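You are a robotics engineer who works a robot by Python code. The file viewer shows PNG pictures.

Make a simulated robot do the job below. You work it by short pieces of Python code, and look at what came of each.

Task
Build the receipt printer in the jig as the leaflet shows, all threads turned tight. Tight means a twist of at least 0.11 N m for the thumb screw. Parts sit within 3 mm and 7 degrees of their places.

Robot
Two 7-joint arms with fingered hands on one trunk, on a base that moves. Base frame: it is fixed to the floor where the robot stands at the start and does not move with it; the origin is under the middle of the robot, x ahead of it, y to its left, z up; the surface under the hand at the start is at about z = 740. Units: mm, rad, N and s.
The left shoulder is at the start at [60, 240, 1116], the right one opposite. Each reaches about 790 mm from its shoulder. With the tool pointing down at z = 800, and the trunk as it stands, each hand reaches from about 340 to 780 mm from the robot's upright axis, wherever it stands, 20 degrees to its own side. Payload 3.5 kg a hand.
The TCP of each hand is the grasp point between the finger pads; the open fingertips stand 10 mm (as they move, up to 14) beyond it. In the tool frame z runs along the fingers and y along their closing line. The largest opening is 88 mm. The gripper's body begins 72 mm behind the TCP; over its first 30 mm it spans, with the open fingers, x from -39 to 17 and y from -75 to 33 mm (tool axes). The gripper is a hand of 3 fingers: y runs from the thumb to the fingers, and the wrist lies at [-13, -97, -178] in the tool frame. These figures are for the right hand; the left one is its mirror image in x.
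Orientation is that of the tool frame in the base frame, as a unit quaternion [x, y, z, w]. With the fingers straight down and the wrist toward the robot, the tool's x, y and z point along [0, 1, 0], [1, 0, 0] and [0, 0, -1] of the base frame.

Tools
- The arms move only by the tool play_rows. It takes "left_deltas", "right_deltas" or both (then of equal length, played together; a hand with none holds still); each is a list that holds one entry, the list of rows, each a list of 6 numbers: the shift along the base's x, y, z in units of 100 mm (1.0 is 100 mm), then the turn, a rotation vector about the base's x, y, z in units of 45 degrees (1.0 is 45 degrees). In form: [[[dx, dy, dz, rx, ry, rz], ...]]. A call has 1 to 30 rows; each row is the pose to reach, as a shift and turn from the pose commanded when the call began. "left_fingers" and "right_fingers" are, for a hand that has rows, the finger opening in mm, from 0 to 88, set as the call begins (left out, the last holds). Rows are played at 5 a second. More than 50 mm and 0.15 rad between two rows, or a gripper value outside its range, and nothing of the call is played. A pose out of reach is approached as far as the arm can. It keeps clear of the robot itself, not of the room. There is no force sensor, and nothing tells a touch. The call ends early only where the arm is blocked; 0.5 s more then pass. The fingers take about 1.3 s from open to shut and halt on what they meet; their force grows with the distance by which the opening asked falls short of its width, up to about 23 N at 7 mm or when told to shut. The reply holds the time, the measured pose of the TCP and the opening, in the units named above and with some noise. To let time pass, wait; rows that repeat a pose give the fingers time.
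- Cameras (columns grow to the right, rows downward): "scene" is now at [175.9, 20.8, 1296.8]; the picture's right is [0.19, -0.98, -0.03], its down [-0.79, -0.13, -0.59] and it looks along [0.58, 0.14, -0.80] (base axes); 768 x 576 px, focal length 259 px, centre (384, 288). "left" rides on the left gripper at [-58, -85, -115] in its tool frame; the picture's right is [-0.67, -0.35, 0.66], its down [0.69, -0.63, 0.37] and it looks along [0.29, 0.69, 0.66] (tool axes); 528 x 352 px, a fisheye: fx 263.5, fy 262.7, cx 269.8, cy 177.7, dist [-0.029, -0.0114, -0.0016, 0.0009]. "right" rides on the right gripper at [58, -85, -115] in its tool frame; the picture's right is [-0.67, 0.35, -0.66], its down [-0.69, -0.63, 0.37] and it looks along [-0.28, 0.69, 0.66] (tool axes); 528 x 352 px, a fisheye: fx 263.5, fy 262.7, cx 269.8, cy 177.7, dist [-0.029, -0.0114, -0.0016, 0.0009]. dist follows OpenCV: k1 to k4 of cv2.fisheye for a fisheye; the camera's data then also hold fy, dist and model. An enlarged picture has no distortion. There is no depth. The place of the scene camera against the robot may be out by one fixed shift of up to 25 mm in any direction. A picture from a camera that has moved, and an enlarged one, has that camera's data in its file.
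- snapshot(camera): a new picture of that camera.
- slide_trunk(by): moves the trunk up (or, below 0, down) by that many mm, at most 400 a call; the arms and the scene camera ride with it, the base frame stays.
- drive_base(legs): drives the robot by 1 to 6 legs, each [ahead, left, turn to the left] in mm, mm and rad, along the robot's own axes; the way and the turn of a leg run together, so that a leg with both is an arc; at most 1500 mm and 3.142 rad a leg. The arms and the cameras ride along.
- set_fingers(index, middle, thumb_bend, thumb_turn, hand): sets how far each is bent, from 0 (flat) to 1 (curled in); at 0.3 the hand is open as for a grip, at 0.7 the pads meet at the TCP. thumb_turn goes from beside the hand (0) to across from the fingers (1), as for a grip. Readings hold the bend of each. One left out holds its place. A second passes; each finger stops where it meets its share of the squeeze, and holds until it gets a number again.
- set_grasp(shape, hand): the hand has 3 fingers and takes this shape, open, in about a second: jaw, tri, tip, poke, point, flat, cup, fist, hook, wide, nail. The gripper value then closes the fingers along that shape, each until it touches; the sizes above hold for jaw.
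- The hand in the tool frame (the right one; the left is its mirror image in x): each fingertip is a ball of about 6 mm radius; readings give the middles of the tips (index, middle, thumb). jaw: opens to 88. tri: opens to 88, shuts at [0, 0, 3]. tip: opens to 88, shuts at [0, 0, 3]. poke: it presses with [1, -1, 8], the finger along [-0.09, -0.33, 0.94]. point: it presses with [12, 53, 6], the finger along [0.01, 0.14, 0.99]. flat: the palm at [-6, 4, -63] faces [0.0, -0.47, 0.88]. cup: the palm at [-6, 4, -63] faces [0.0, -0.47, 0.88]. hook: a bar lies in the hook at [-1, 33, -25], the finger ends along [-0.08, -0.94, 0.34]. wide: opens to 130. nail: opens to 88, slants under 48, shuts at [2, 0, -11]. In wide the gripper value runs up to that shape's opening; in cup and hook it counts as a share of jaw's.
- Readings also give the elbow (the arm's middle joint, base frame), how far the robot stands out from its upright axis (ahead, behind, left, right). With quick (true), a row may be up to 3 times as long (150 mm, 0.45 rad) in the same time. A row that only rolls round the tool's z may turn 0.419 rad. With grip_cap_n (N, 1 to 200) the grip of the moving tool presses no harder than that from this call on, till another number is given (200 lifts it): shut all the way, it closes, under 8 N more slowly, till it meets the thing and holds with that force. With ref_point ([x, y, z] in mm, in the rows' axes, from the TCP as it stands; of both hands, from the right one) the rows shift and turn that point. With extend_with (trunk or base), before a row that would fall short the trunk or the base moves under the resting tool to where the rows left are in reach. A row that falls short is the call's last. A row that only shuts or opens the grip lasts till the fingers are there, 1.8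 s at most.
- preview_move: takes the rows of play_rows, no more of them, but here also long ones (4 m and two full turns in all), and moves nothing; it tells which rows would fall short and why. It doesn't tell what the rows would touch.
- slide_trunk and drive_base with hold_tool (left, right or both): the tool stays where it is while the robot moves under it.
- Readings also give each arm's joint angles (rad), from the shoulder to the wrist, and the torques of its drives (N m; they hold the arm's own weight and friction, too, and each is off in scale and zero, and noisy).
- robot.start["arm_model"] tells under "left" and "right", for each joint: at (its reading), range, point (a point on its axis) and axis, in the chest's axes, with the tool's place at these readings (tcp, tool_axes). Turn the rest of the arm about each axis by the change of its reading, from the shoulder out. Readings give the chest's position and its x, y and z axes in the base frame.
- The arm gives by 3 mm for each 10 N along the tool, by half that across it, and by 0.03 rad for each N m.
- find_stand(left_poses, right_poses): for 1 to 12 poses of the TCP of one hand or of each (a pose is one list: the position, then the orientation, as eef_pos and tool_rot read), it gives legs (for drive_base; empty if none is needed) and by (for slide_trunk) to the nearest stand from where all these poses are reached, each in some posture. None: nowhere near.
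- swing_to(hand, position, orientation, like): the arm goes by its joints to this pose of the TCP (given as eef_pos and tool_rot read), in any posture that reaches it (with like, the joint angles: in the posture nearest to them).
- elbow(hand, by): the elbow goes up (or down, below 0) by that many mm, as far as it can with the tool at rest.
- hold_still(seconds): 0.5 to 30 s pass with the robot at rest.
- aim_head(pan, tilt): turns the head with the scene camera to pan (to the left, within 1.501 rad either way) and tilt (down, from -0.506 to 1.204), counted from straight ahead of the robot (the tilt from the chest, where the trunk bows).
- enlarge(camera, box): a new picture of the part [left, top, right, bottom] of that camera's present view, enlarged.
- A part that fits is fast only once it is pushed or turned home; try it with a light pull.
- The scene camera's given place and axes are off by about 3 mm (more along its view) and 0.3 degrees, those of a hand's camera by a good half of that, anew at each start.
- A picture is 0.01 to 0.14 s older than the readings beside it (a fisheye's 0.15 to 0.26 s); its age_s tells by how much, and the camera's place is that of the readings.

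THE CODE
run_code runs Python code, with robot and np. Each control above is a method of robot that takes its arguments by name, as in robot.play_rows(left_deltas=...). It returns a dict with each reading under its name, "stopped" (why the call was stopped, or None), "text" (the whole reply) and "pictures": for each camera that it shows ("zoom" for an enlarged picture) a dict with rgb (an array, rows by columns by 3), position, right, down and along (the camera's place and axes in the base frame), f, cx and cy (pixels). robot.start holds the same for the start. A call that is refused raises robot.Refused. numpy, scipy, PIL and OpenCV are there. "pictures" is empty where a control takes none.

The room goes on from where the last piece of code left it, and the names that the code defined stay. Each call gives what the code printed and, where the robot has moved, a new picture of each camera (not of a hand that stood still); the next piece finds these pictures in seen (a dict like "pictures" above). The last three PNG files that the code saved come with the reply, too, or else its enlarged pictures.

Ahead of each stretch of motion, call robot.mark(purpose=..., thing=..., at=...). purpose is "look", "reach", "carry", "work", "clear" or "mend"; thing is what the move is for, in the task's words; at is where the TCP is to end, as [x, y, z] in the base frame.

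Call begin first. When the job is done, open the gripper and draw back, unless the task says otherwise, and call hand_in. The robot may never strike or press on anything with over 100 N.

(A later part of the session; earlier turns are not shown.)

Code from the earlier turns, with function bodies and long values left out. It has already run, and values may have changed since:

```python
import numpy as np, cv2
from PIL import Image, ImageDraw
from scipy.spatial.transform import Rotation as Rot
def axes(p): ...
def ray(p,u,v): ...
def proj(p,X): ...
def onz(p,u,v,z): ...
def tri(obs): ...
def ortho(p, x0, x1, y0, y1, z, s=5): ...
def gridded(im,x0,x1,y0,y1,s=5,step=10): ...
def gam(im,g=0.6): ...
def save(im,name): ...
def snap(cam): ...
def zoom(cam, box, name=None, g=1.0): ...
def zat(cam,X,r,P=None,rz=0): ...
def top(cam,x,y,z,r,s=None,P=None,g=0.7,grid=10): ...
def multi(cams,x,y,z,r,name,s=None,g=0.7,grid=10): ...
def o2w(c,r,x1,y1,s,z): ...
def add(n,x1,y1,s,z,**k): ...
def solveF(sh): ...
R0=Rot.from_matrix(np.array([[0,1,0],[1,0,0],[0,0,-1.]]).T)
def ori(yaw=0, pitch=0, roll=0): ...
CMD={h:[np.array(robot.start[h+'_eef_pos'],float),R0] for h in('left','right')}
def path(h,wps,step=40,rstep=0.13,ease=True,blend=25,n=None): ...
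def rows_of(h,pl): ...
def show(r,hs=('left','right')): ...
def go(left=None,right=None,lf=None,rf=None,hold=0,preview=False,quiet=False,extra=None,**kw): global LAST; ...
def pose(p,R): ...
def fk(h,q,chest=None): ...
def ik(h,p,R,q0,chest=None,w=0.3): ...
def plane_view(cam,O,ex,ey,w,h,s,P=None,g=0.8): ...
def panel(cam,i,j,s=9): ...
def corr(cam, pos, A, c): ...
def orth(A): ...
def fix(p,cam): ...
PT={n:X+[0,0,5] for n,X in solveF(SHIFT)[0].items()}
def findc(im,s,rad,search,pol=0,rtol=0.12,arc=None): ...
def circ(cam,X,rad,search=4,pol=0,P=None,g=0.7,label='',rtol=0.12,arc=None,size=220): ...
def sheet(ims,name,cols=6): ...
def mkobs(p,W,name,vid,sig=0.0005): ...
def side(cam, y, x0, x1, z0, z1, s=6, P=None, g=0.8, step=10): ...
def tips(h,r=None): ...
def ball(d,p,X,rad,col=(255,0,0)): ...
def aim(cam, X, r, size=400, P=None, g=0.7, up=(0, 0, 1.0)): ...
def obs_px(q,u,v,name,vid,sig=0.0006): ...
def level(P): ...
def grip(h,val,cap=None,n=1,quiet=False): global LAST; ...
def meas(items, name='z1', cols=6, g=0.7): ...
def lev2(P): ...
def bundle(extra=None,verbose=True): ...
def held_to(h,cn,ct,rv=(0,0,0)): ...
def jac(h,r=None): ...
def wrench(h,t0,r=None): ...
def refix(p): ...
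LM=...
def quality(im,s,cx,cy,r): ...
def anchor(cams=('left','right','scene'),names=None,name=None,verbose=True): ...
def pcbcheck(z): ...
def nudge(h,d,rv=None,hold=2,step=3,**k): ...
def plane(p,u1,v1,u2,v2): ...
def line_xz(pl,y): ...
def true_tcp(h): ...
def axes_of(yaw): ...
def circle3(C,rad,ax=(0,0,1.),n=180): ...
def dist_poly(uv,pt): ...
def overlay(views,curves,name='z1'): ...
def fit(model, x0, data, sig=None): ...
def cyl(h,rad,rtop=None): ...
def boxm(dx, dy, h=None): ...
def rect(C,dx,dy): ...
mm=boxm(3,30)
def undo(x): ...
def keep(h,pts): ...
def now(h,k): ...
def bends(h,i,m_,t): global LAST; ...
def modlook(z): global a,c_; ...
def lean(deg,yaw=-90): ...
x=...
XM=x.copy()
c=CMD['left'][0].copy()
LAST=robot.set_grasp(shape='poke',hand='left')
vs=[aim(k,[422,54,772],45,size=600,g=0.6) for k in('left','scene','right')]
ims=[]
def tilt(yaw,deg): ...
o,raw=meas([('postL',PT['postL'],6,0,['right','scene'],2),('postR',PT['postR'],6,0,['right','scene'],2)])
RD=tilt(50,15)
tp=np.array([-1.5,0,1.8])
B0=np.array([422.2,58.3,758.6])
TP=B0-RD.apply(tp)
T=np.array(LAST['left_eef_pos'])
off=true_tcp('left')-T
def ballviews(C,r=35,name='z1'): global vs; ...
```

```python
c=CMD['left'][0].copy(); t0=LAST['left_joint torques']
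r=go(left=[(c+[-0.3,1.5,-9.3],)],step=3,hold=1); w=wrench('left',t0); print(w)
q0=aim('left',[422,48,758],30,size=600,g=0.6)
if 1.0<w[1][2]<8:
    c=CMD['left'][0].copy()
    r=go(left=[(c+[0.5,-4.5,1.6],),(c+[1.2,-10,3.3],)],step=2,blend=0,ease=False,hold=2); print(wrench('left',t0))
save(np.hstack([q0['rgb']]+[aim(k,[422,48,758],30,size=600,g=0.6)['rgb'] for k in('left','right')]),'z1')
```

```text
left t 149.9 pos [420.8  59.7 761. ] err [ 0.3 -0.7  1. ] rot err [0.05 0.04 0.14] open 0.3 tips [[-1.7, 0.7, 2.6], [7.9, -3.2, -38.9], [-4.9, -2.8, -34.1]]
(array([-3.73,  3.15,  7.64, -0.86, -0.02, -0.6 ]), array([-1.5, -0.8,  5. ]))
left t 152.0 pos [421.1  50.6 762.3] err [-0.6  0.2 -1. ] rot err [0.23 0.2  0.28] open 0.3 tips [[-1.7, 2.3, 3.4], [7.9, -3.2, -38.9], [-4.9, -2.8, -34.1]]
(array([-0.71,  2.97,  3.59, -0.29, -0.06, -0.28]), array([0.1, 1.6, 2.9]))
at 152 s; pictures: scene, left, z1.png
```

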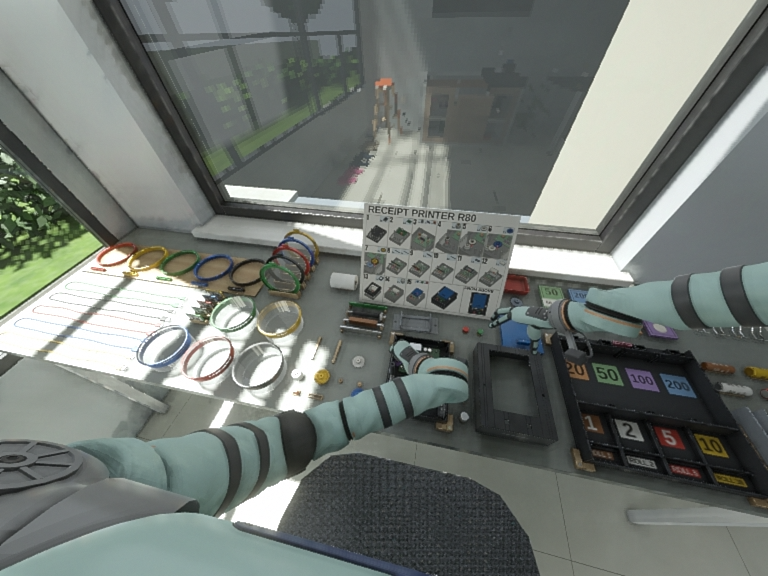

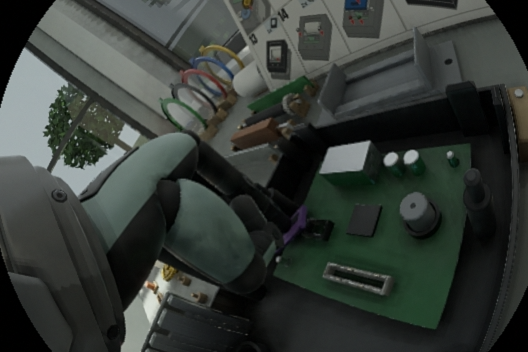

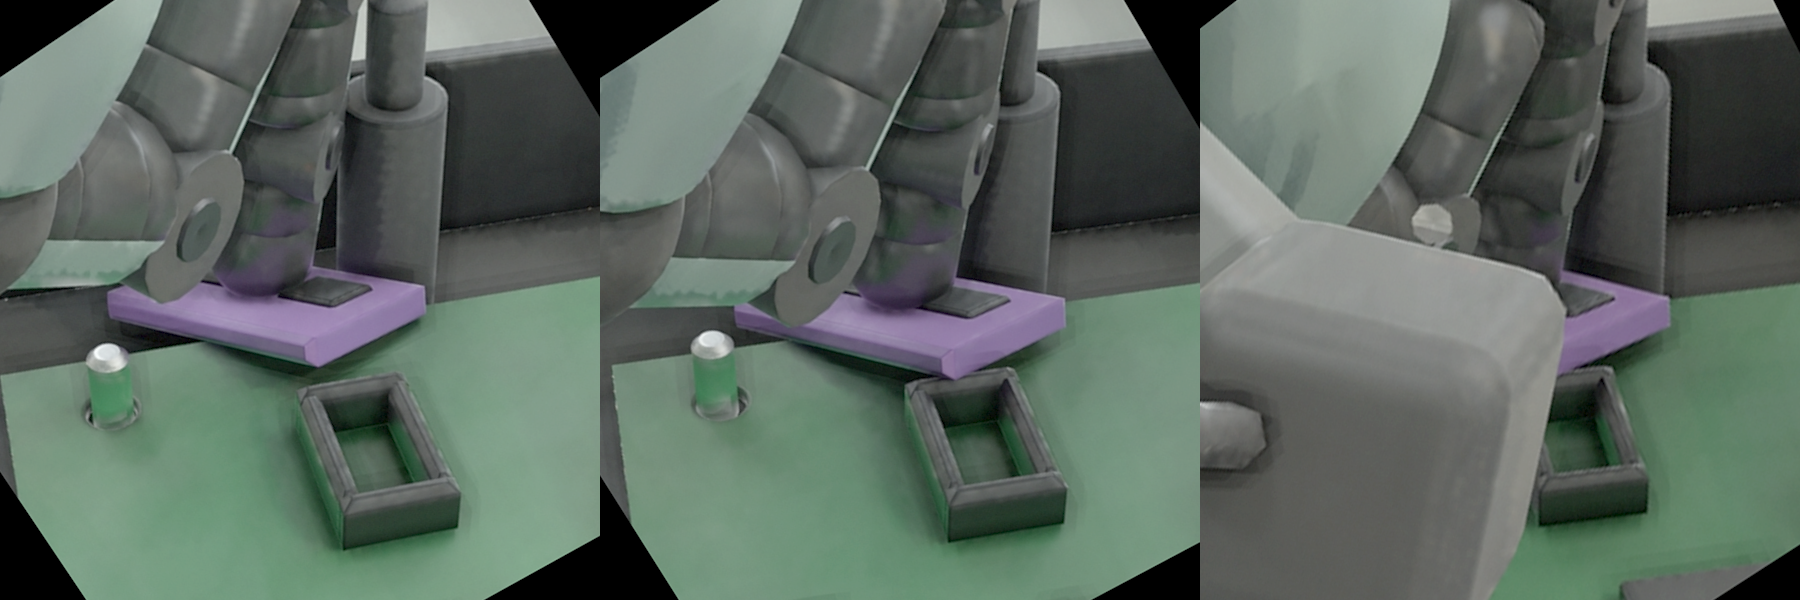

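```python
import inspect
anchor(('left','right','scene'))
X=np.array([424,45,759.])
vs=[aim(c,X,40,size=620) for c in ('left','right','scene')]
save(np.hstack([v['rgb'] for v in vs]),'z1')
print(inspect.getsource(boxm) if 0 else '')
print(XM)
save(np.hstack([snap('left')['rgb'],snap('right')['rgb']]),'z2')
save(snap('scene')['rgb'],'z3')
```

```text
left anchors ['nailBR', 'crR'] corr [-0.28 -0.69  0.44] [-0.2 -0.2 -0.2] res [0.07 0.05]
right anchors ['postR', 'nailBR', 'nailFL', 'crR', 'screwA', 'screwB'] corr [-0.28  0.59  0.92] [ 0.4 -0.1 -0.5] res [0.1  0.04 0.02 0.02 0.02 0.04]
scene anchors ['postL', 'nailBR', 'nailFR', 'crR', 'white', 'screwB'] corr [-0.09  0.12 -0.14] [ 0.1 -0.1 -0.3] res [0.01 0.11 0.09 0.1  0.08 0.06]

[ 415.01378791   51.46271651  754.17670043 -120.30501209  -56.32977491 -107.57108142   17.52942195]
at 152 s; pictures: z1.png, z2.png, z3.png
```

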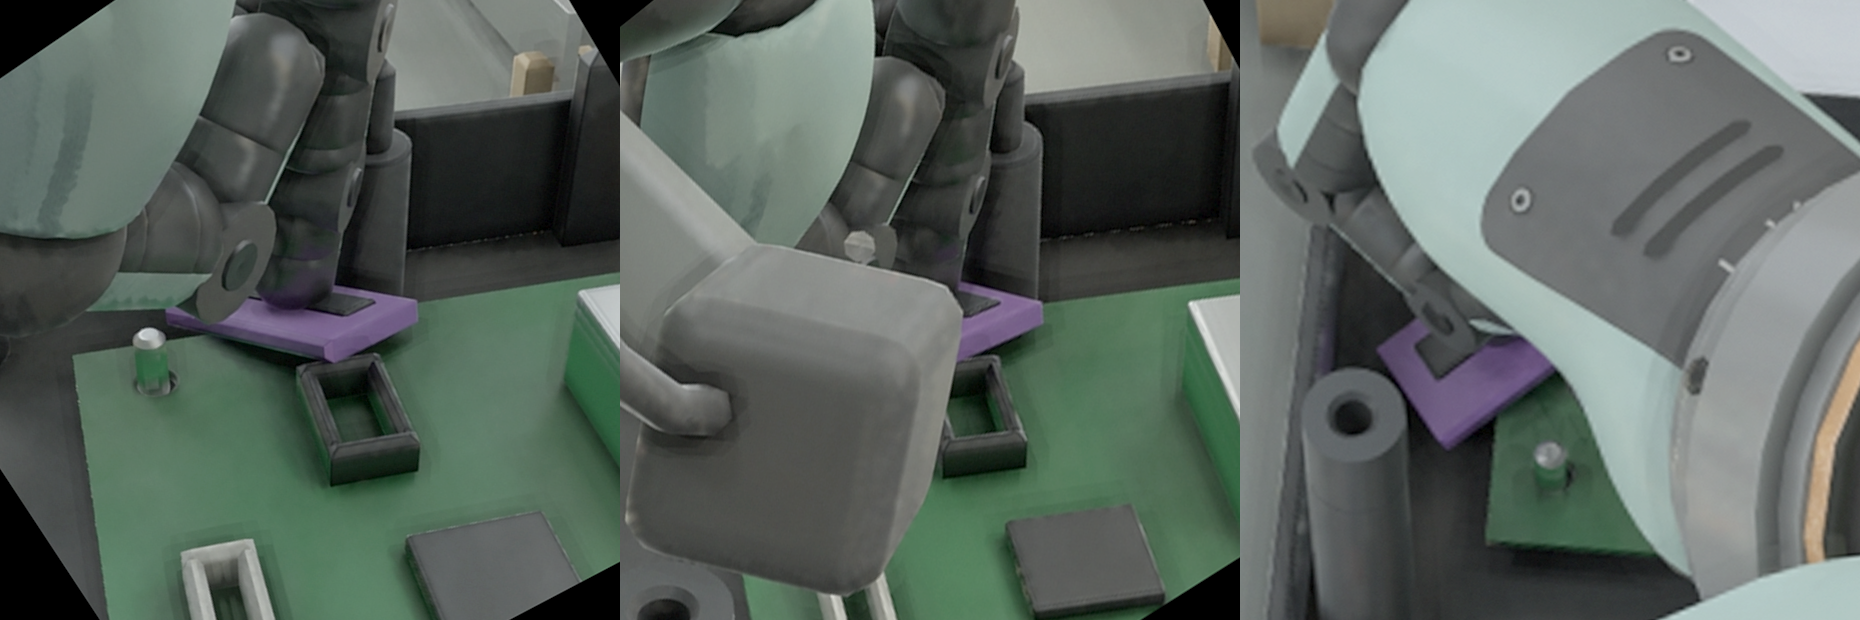

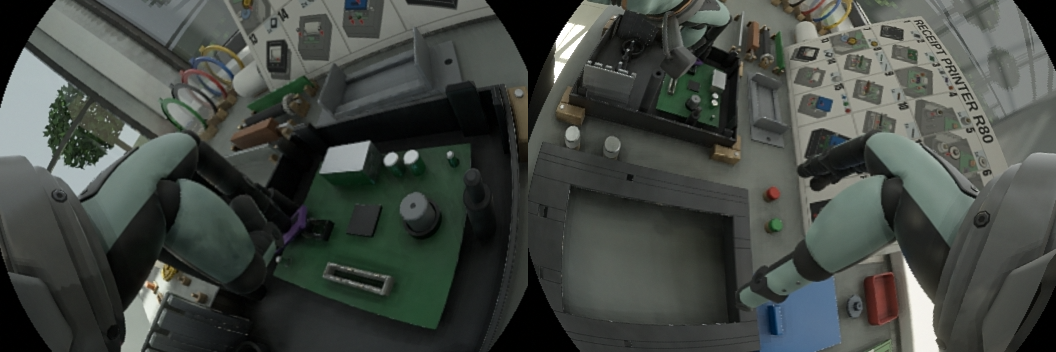

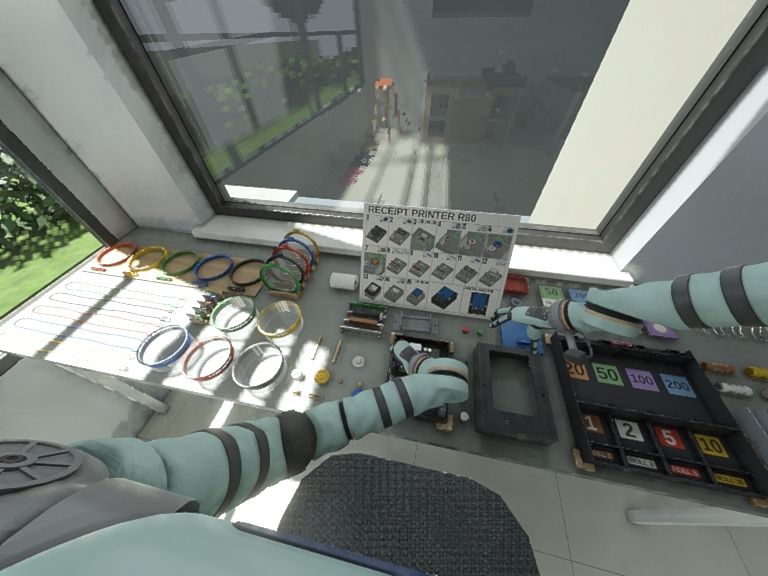

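```python
M0=mm(XM); print({k:np.round(v,1) for k,v in M0.items() if k!='wire'})
vl=aim('left',[424,45,759.],24,size=900); vsn=aim('scene',[415,55,755.],24,size=900)
overlay([vl,vsn],[(mm(XM)['wire'],'red'),(rect(np.array([426.0,28.3,758]),10.6,16.6),'yellow')])
print(tips('left'))
```

```text
{'nlb': array([423.4,  39.3, 757.3]), 'nlt': array([437.9,  48.5, 753.8]), 'nrb': array([406.6,  62.5, 748.3]), 'nrt': array([421.1,  71.7, 744.7]), 'flb': array([423.4,  40.4, 760.1]), 'flt': array([437.9,  49.6, 756.6]), 'frb': array([406.6,  63.6, 751.1]), 'frt': array([421.1,  72.8, 747.5]), 'nb': array([[423.4,  39.3, 757.3],
       [406.6,  62.5, 748.3]]), 'nt': array([[437.9,  48.5, 753.8],
       [421.1,  71.7, 744.7]]), 'fb': array([[423.4,  40.4, 760.1],
       [406.6,  63.6, 751.1]]), 'ft': array([[437.9,  49.6, 756.6],
       [421.1,  72.8, 747.5]]), 'lb': array([[423.4,  39.3, 757.3],
       [423.4,  40.4, 760.1]]), 'lt': array([[437.9,  48.5, 753.8],
       [437.9,  49.6, 756.6]]), 'rb': array([[406.6,  62.5, 748.3],
       [406.6,  63.6, 751.1]]), 'rt': array([[421.1,  71.7, 744.7],
       [421.1,  72.8, 747.5]])}
[[424.38008892  51.91021521 759.60475367]
 [406.74463967  45.3787042  799.07664612]
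 [417.61487572  38.47037274 794.47741524]]
at 152 s; pictures: z1.png
```

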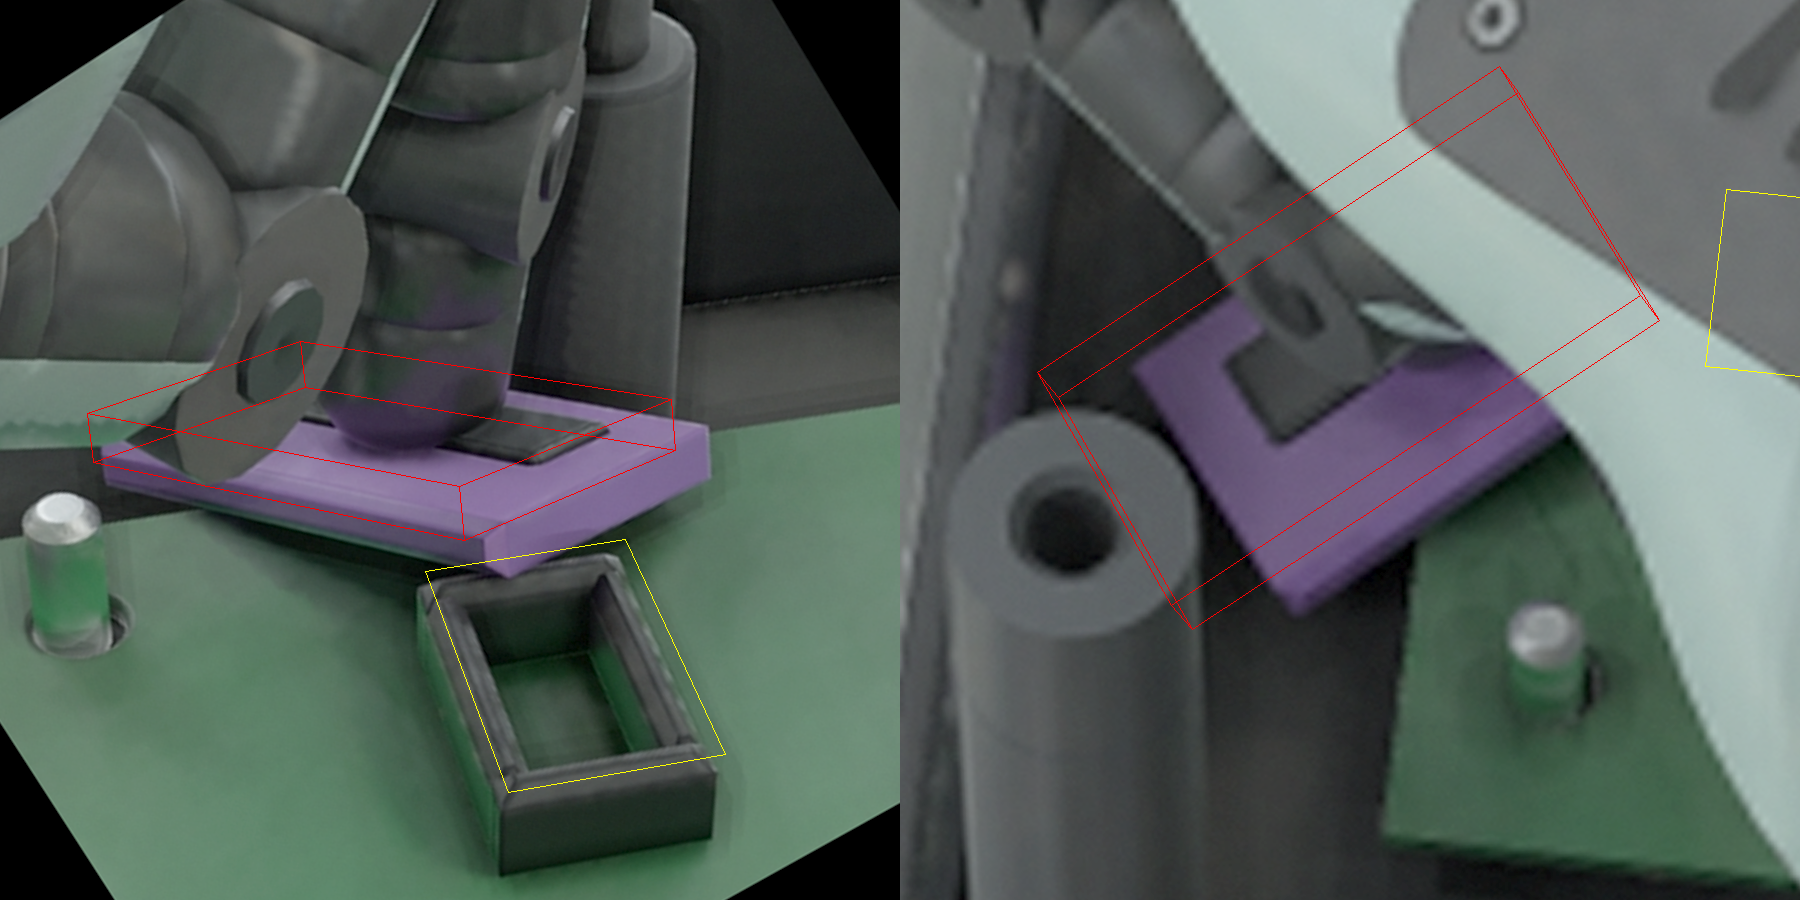

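```python
v1=aim('left',[424,37,758.],9,size=900); v2=aim('right',[428,38,758.],12,size=900)
save(np.hstack([v1['rgb'],v2['rgb']]),'z1')
data=[(vl,'flt',[(708,428)]),(vl,'nlt',[(710,478)]),(vl,'flb',[(484,537)]),(vl,'frb',[(101,448)]),(vl,'ft',[(515,392),(700,426)]),(vsn,'frt',[(1133-900,368)]),(vsn,'frb',[(1290-900,602)]),(vsn,'fb',[(1550-900,420)])]
XM2=fit(mm,XM,data,sig=np.array([20,20,20,30,30,30,0.05]))
M0=mm(XM2); print({k:np.round(v,1) for k,v in M0.items() if len(k)==3})
overlay([vl,vsn],[(mm(XM2)['wire'],'red')],'z2')
```

```text
fit [ 415.3    45.66  755.64 -116.48  -55.05 -108.35   17.53] res px [-1. -1.  1.  1. 13. -1. -2.  0.  1. -0.  1. -1. -9.  1.  3.  0. -1.  0.  0.  0. -0. -0.]
{'nlb': array([424. ,  33.7, 758.4]), 'nlt': array([438.3,  43.4, 755.6]), 'nrb': array([406.7,  56.7, 750.1]), 'nrt': array([421. ,  66.4, 747.3]), 'flb': array([423.9,  34.6, 761.2]), 'flt': array([438.2,  44.4, 758.4]), 'frb': array([406.6,  57.7, 752.9]), 'frt': array([420.9,  67.4, 750.1])}
at 152 s; pictures: z1.png, z2.png
```

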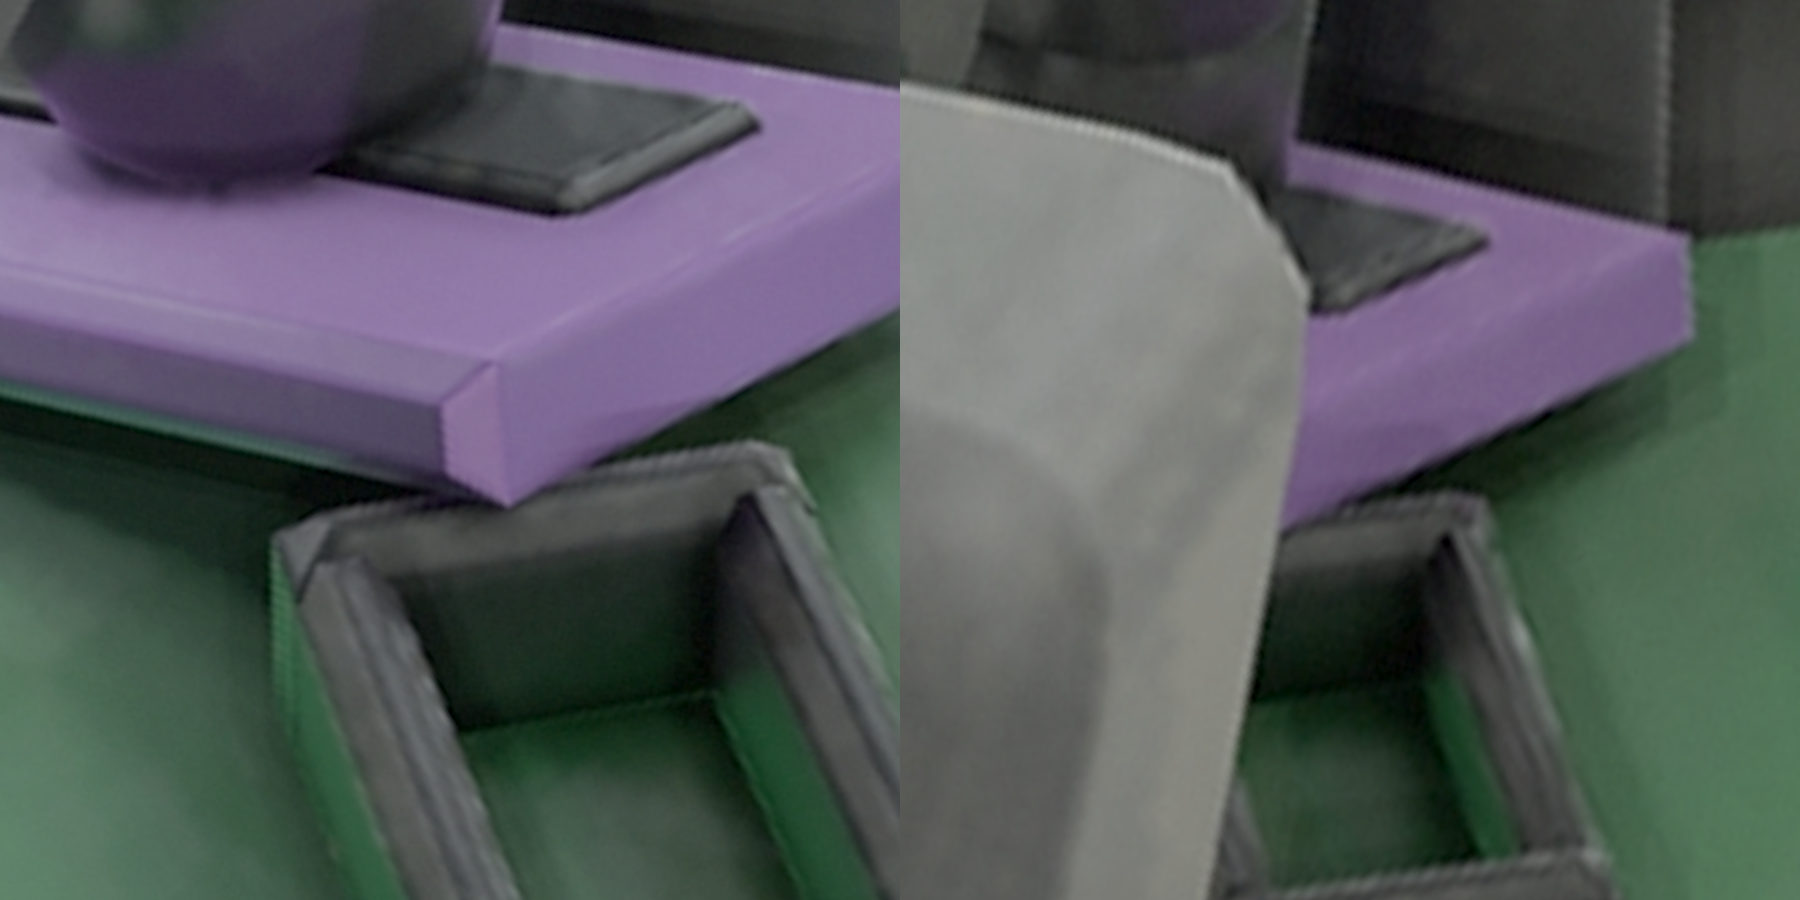

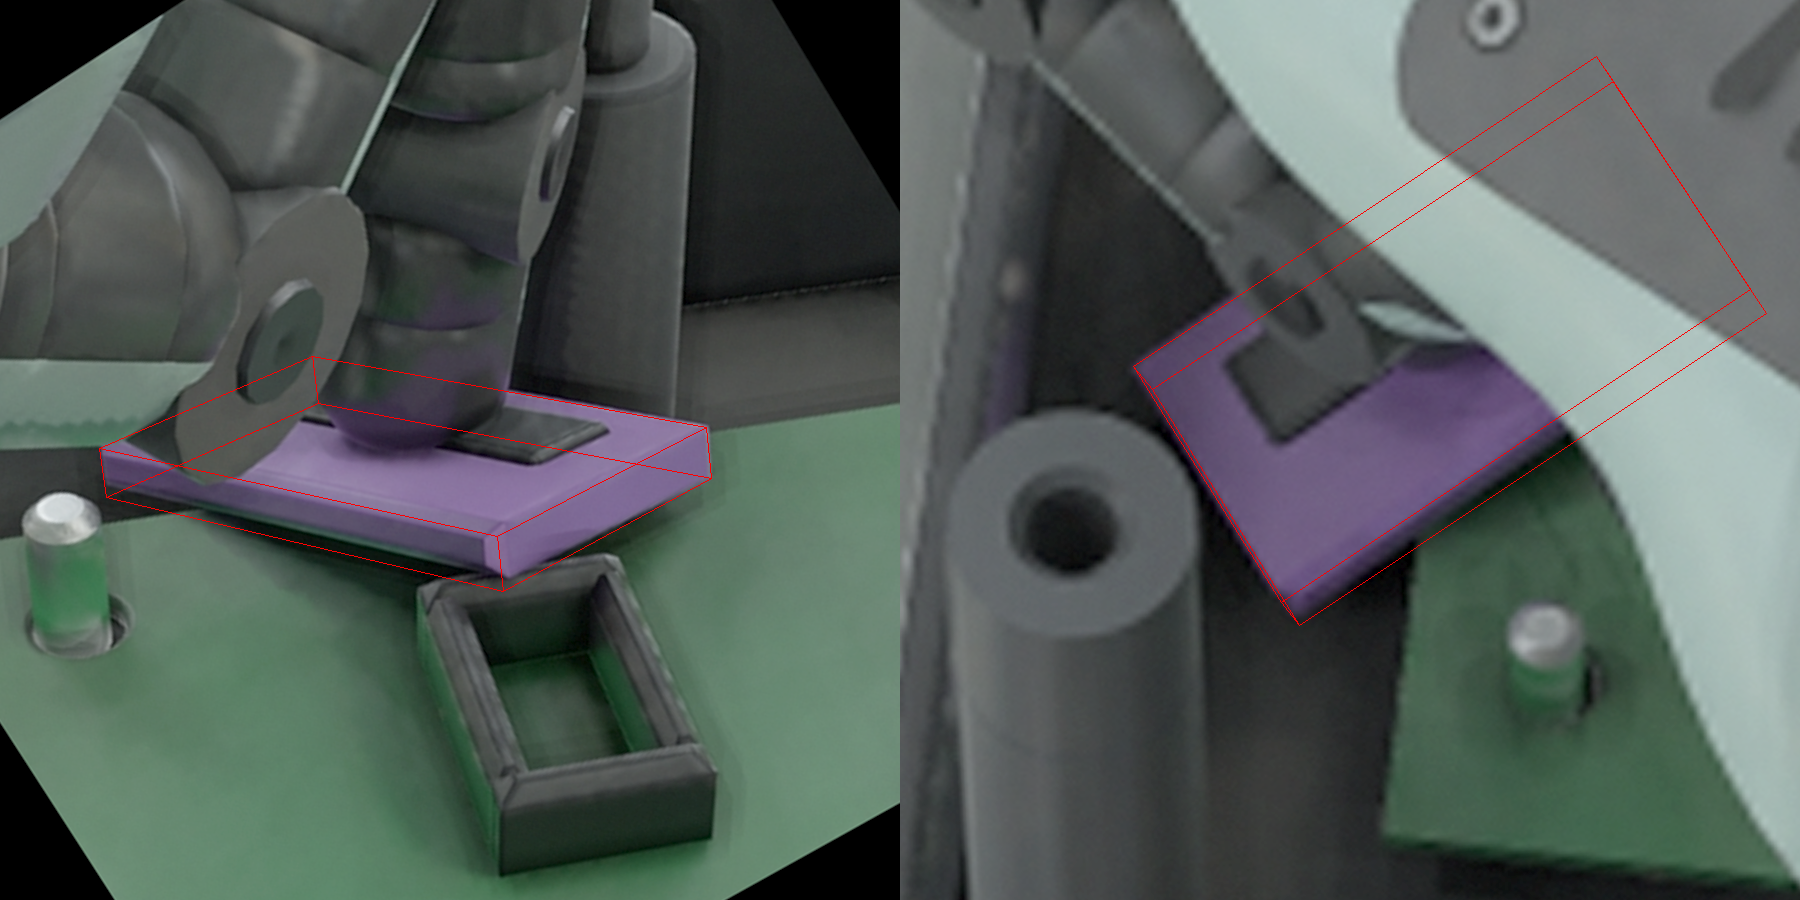

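```python
robot.mark(purpose="mend",thing="purple module",at=[423,39,766])
nudge('left',(1.5,-11,3.6),hold=3,step=1.5)
print(wrench('left',t0)); print(tips('left')[0])
anchor(('left','right','scene'),verbose=False)
vl=aim('left',[424,38,759.],26,size=800); vsn=aim('scene',[418,45,757.],26,size=800)
save(np.hstack([vl['rgb'],vsn['rgb']]),'z1')
```

```text
left t 154.4 pos [421.6  41.2 766.8] err [-1.6  1.8 -0.1] rot err [0.23 0.2  0.28] open 0.3 tips [[-1.4, -0.9, 1.7], [7.9, -3.2, -38.9], [-4.9, -2.8, -34.1]]
   torques [6.9, -6.1, 1.21, 5.23, 0.46, 0.68, 0.07]
(array([-1.4 ,  3.47,  3.17,  0.27, -0.31, -0.1 ]), array([-1.2,  4.4,  4.8]))
[422.39585664  39.98267935 764.91725131]
at 155 s; pictures: scene, left, z1.png
```

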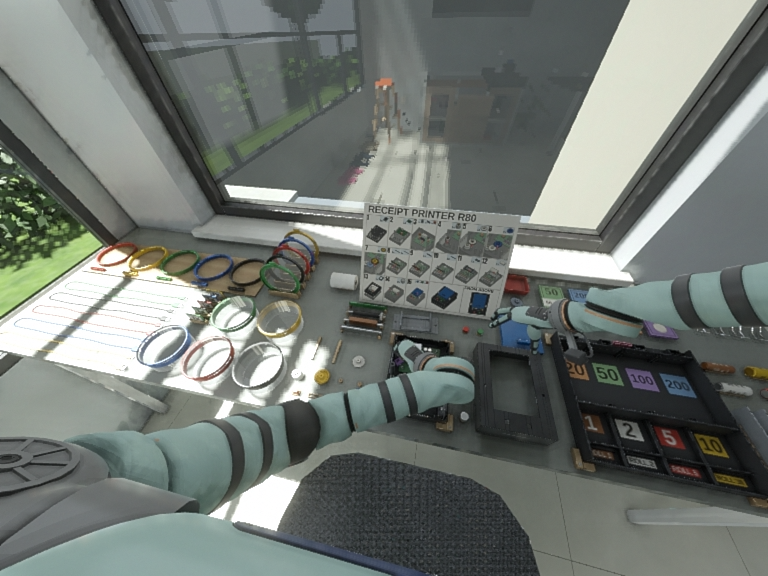

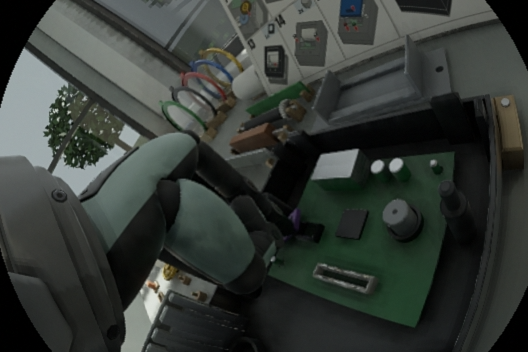

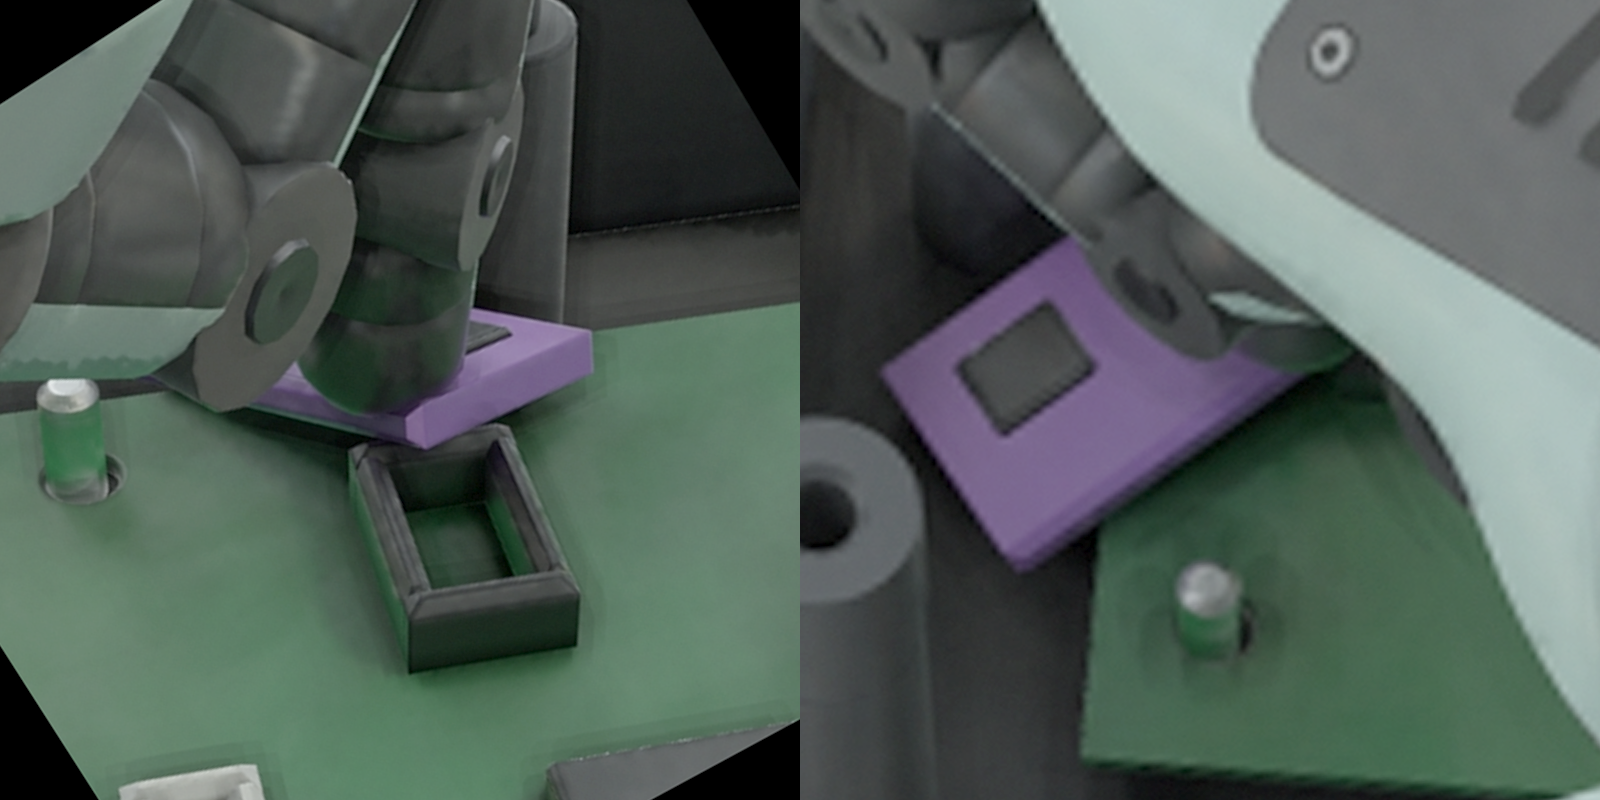

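```python
def ballc(q,c,r=5.5):
    c=np.asarray(c,float); v=c-q['position']; v/=np.linalg.norm(v); a=np.cross(v,[0,0,1.]); a/=np.linalg.norm(a); b=np.cross(v,a)
    t=np.linspace(0,2*np.pi,40); return c+r*(np.cos(t)[:,None]*a+np.sin(t)[:,None]*b)
B=tips('left')[0]; print(B, CMD['left'][0]+CMD['left'][1].apply([-1.4,-0.9,1.7]))
ims=[]
for q in (vl,vsn):
    I=Image.fromarray(q['rgb']); d=ImageDraw.Draw(I)
    for cv,col in [(ballc(q,B),'yellow'),(mm(XM2)['wire'],'red'),(np.array([[397,48.8,753.1],[470,48.8,753.1]]),'cyan'),(np.array([[380,73.5,745],[470,73.5,745],[470,73.5,769],[380,73.5,769]]),'cyan')]: d.line([tuple(u) for u in proj(q,cv)],fill=col)
    ims.append(np.array(I))
save(np.hstack(ims),'z1')
```

```text
[422.39585664  39.98267935 764.91725131] [423.94796235  38.17850417 765.06365544]
at 155 s; pictures: z1.png
```

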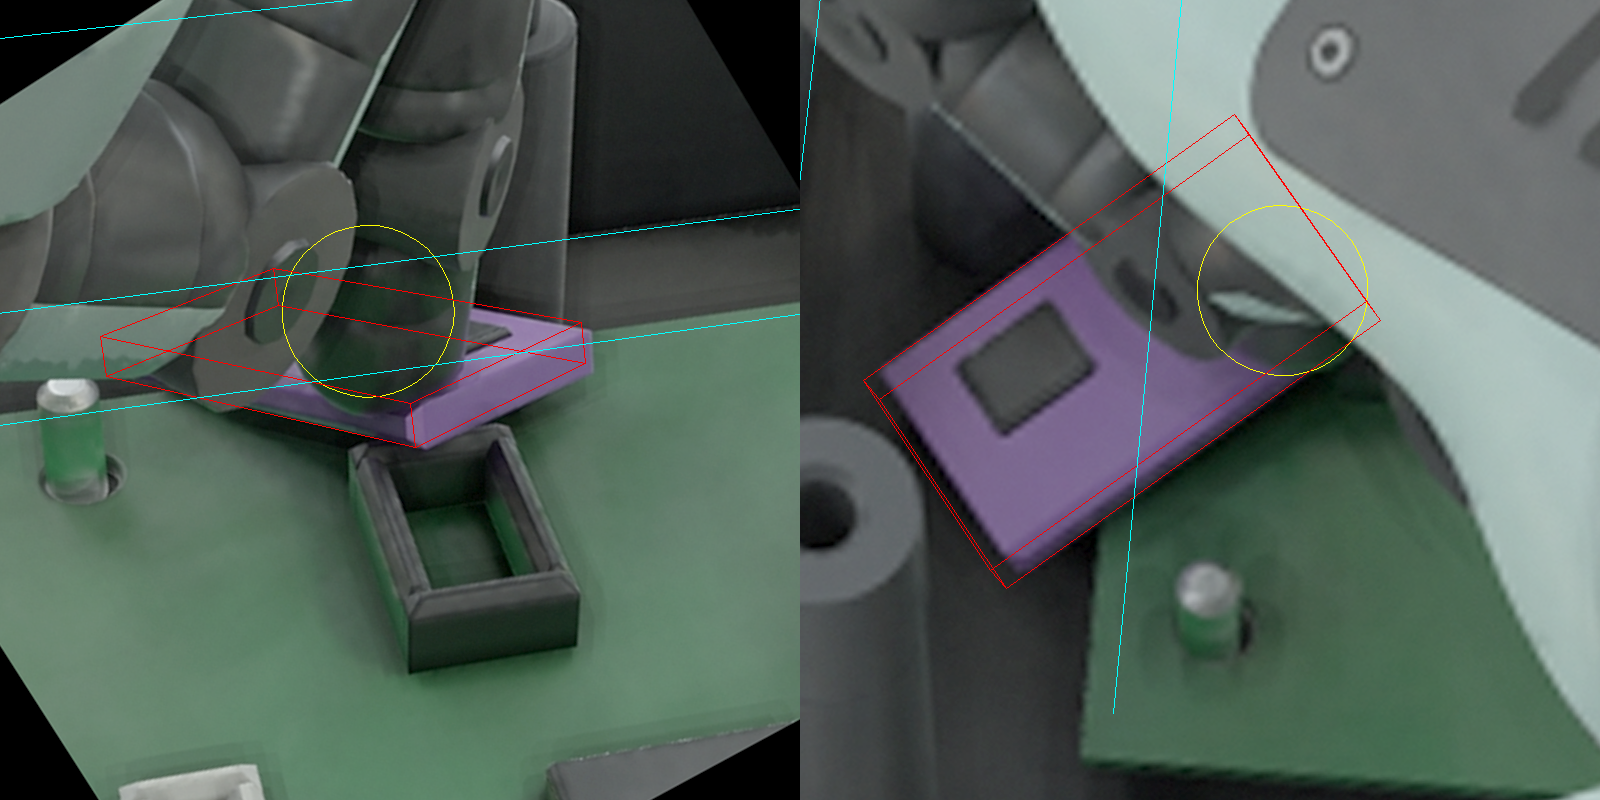

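```python
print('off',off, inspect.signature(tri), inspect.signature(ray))
def tri2(*obs):
    A=np.zeros((3,3)); b=np.zeros(3); rs=[]
    for q,(u,v) in obs:
        d=q['along']+q['right']*(u-q['cx'])/q['f']+q['down']*(v-q['cy'])/q['f']; d/=np.linalg.norm(d); M=np.eye(3)-np.outer(d,d); A+=M; b+=M@q['position']; rs.append((M,q['position']))
    X=np.linalg.solve(A,b); return X,max(np.linalg.norm(M@(X-o)) for M,o in rs)
a=aim('left',[426,42,785.],40,size=800); s_=aim('scene',[426,42,785.],40,size=800)
R=CMD['left'][1]; B=np.array([423,39.6,764.]); fd=R.apply([0.09,-0.33,0.94])
overlay([a,s_],[(np.array([B,B-45*fd]),'red'),(ballc(a,B),'yellow')]+[(np.array([B-k*fd-7*R.apply([1,0,0]),B-k*fd+7*R.apply([1,0,0])]),'red') for k in (10,20,30,40)])
data=[(vl,'flt',[(592,331)]),(vl,'nlt',[(593,372)]),(vl,'flb',[(412,410)]),(vl,'ft',[(478,310)]),(vsn,'frt',[(882-800,371)]),(vsn,'frb',[(1012-800,560)]),(vsn,'ft',[(1068-800,238)])]
XM3=fit(mm,XM2,data,sig=np.array([20,20,20,30,30,30,0.05]))
M0=mm(XM3); print({k:np.round(v,1) for k,v in M0.items() if len(k)==3})
```

```text
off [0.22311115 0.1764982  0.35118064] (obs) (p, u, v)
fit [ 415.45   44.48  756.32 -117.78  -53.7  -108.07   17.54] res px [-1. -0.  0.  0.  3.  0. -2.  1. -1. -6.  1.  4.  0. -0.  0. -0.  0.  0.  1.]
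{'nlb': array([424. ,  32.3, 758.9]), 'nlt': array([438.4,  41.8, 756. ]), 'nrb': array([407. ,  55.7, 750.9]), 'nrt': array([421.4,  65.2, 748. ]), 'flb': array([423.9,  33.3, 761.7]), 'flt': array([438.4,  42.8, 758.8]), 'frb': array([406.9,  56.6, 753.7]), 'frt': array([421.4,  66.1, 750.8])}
at 155 s; pictures: z1.png
```

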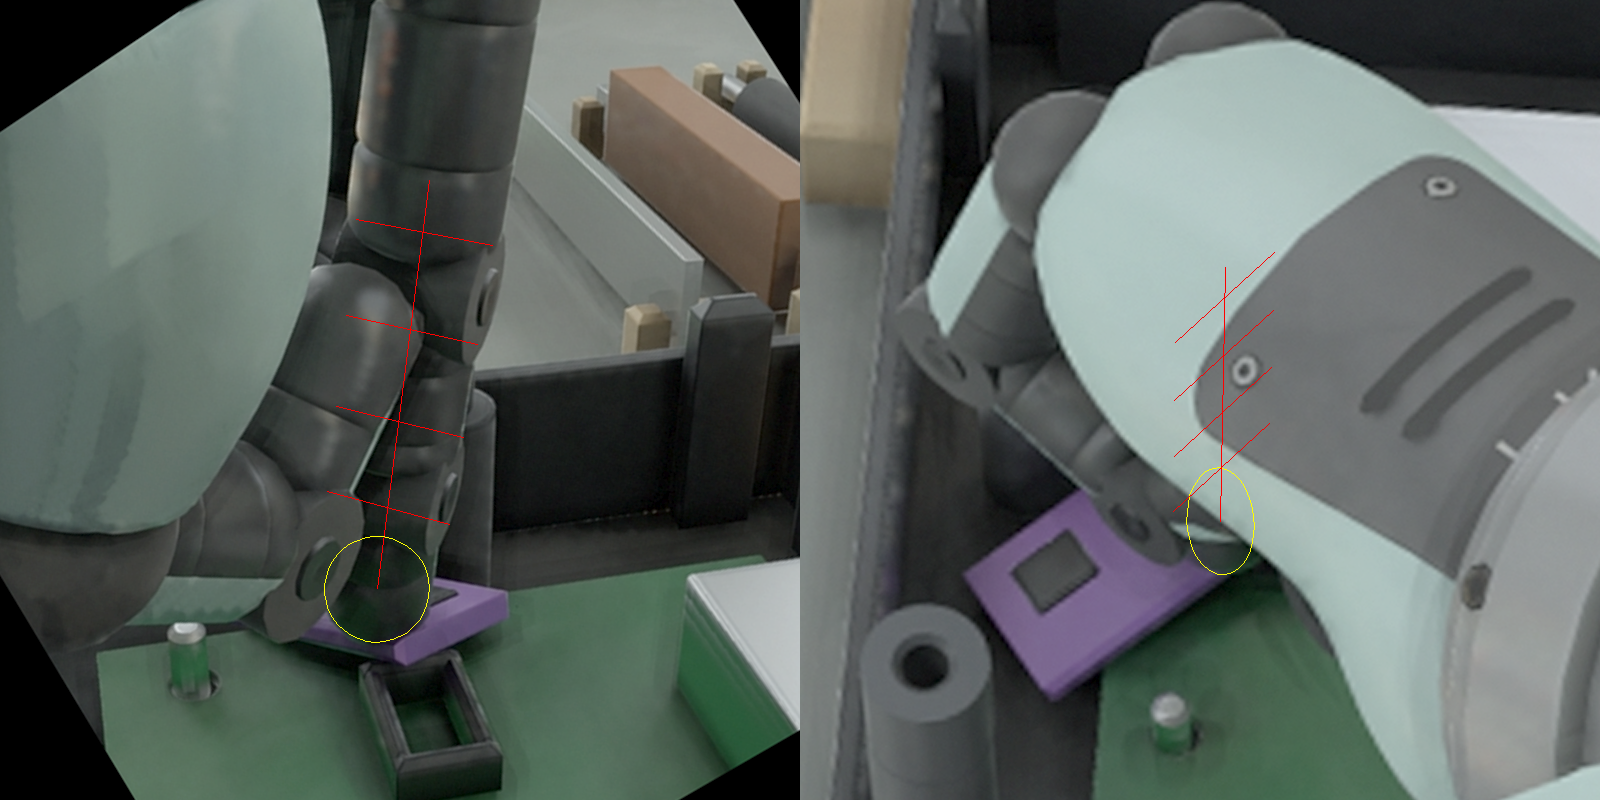

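```python
TIPP=np.array([-1.3,-0.9,1.7])
def rolled(yaw,ln,ro):
    xh,yh=axes_of(yaw); return Rot.from_rotvec(np.cross([0,0,1.],-np.array([xh[0],xh[1],0]))*np.radians(ro))*tilt(yaw,ln)
RP=rolled(60,18,8); print(RP.apply([0.09,-0.33,0.94]),RP.apply([0,0,1]))
def at_ball(B,R,tp=TIPP): return (np.array(B,float)-R.apply(tp),R)
W=[(CMD['left'][0]+[0,1,6],None),at_ball((412,64,770),RP),at_ball((410.5,65.8,761.5),RP)]
r=go(left=W,step=12,blend=4,preview=True)
```

```text
[-0.20891166  0.09362676 -0.97375046] [ 0.03988009  0.33379731 -0.9418009 ]
5 every row is in reach
left fingertips at the last pose, as now bent (base frame): [[411.0, 65.0, 761.0], [399.0, 55.0, 800.0], [411.0, 51.0, 794.0]]
at 155 s; pictures: scene
```

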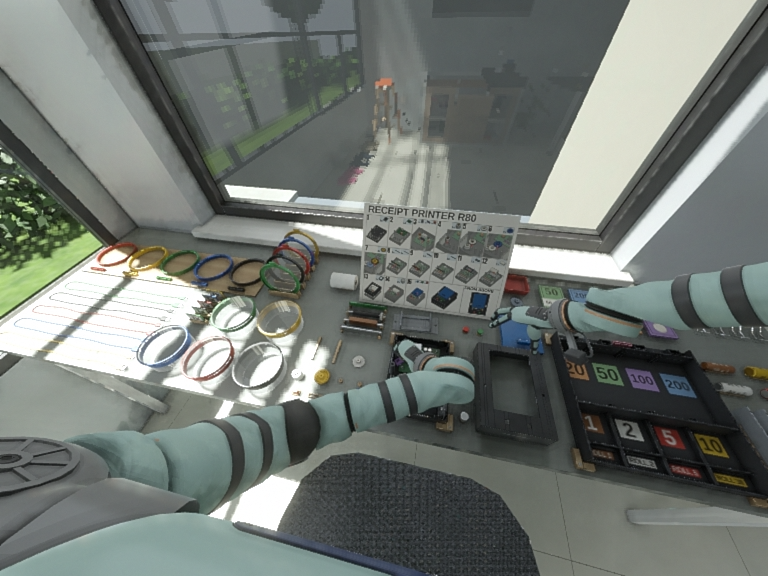

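```python
robot.mark(purpose="mend",thing="purple module",at=[410,65,763])
r=go(left=W,step=12,blend=4,hold=2)
t0=r['left_joint torques']
def plook(C,r=26,extra=[]):
    global vl,vsn,vr
    anchor(('left','right','scene'),verbose=False)
    vl=aim('left',C,r,size=620); vsn=aim('scene',C,r,size=620); vr=aim('right',C,r,size=620)
    Bc=CMD['left'][0]+CMD['left'][1].apply(LAST['left_fingertips'][0]); print('cmd ball',Bc.round(1),'read',tips('left')[0].round(1))
    ims=[]
    for q in (vl,vsn,vr):
        I=Image.fromarray(q['rgb']); d=ImageDraw.Draw(I)
        for cv,col in [(ballc(q,Bc),'yellow')]+extra: d.line([tuple(u) for u in proj(q,cv)],fill=col)
        ims.append(np.array(I))
    save(np.hstack(ims),'z1')
plook([415,58,760],30,[(mm(XM3)['wire'],'red')])
```

```text
left t 156.1 pos [408.7  66.8 763.3] err [-1.1  0.2 -0.3] rot err [-0.04  0.12 -0.03] open 0.3 tips [[-1.8, -0.7, 3.5], [7.9, -3.2, -38.9], [-4.9, -2.8, -34.1]]
cmd ball [411.1  66.3 759.8] read [410.   66.5 759.5]
at 156 s; pictures: scene, left, z1.png
```

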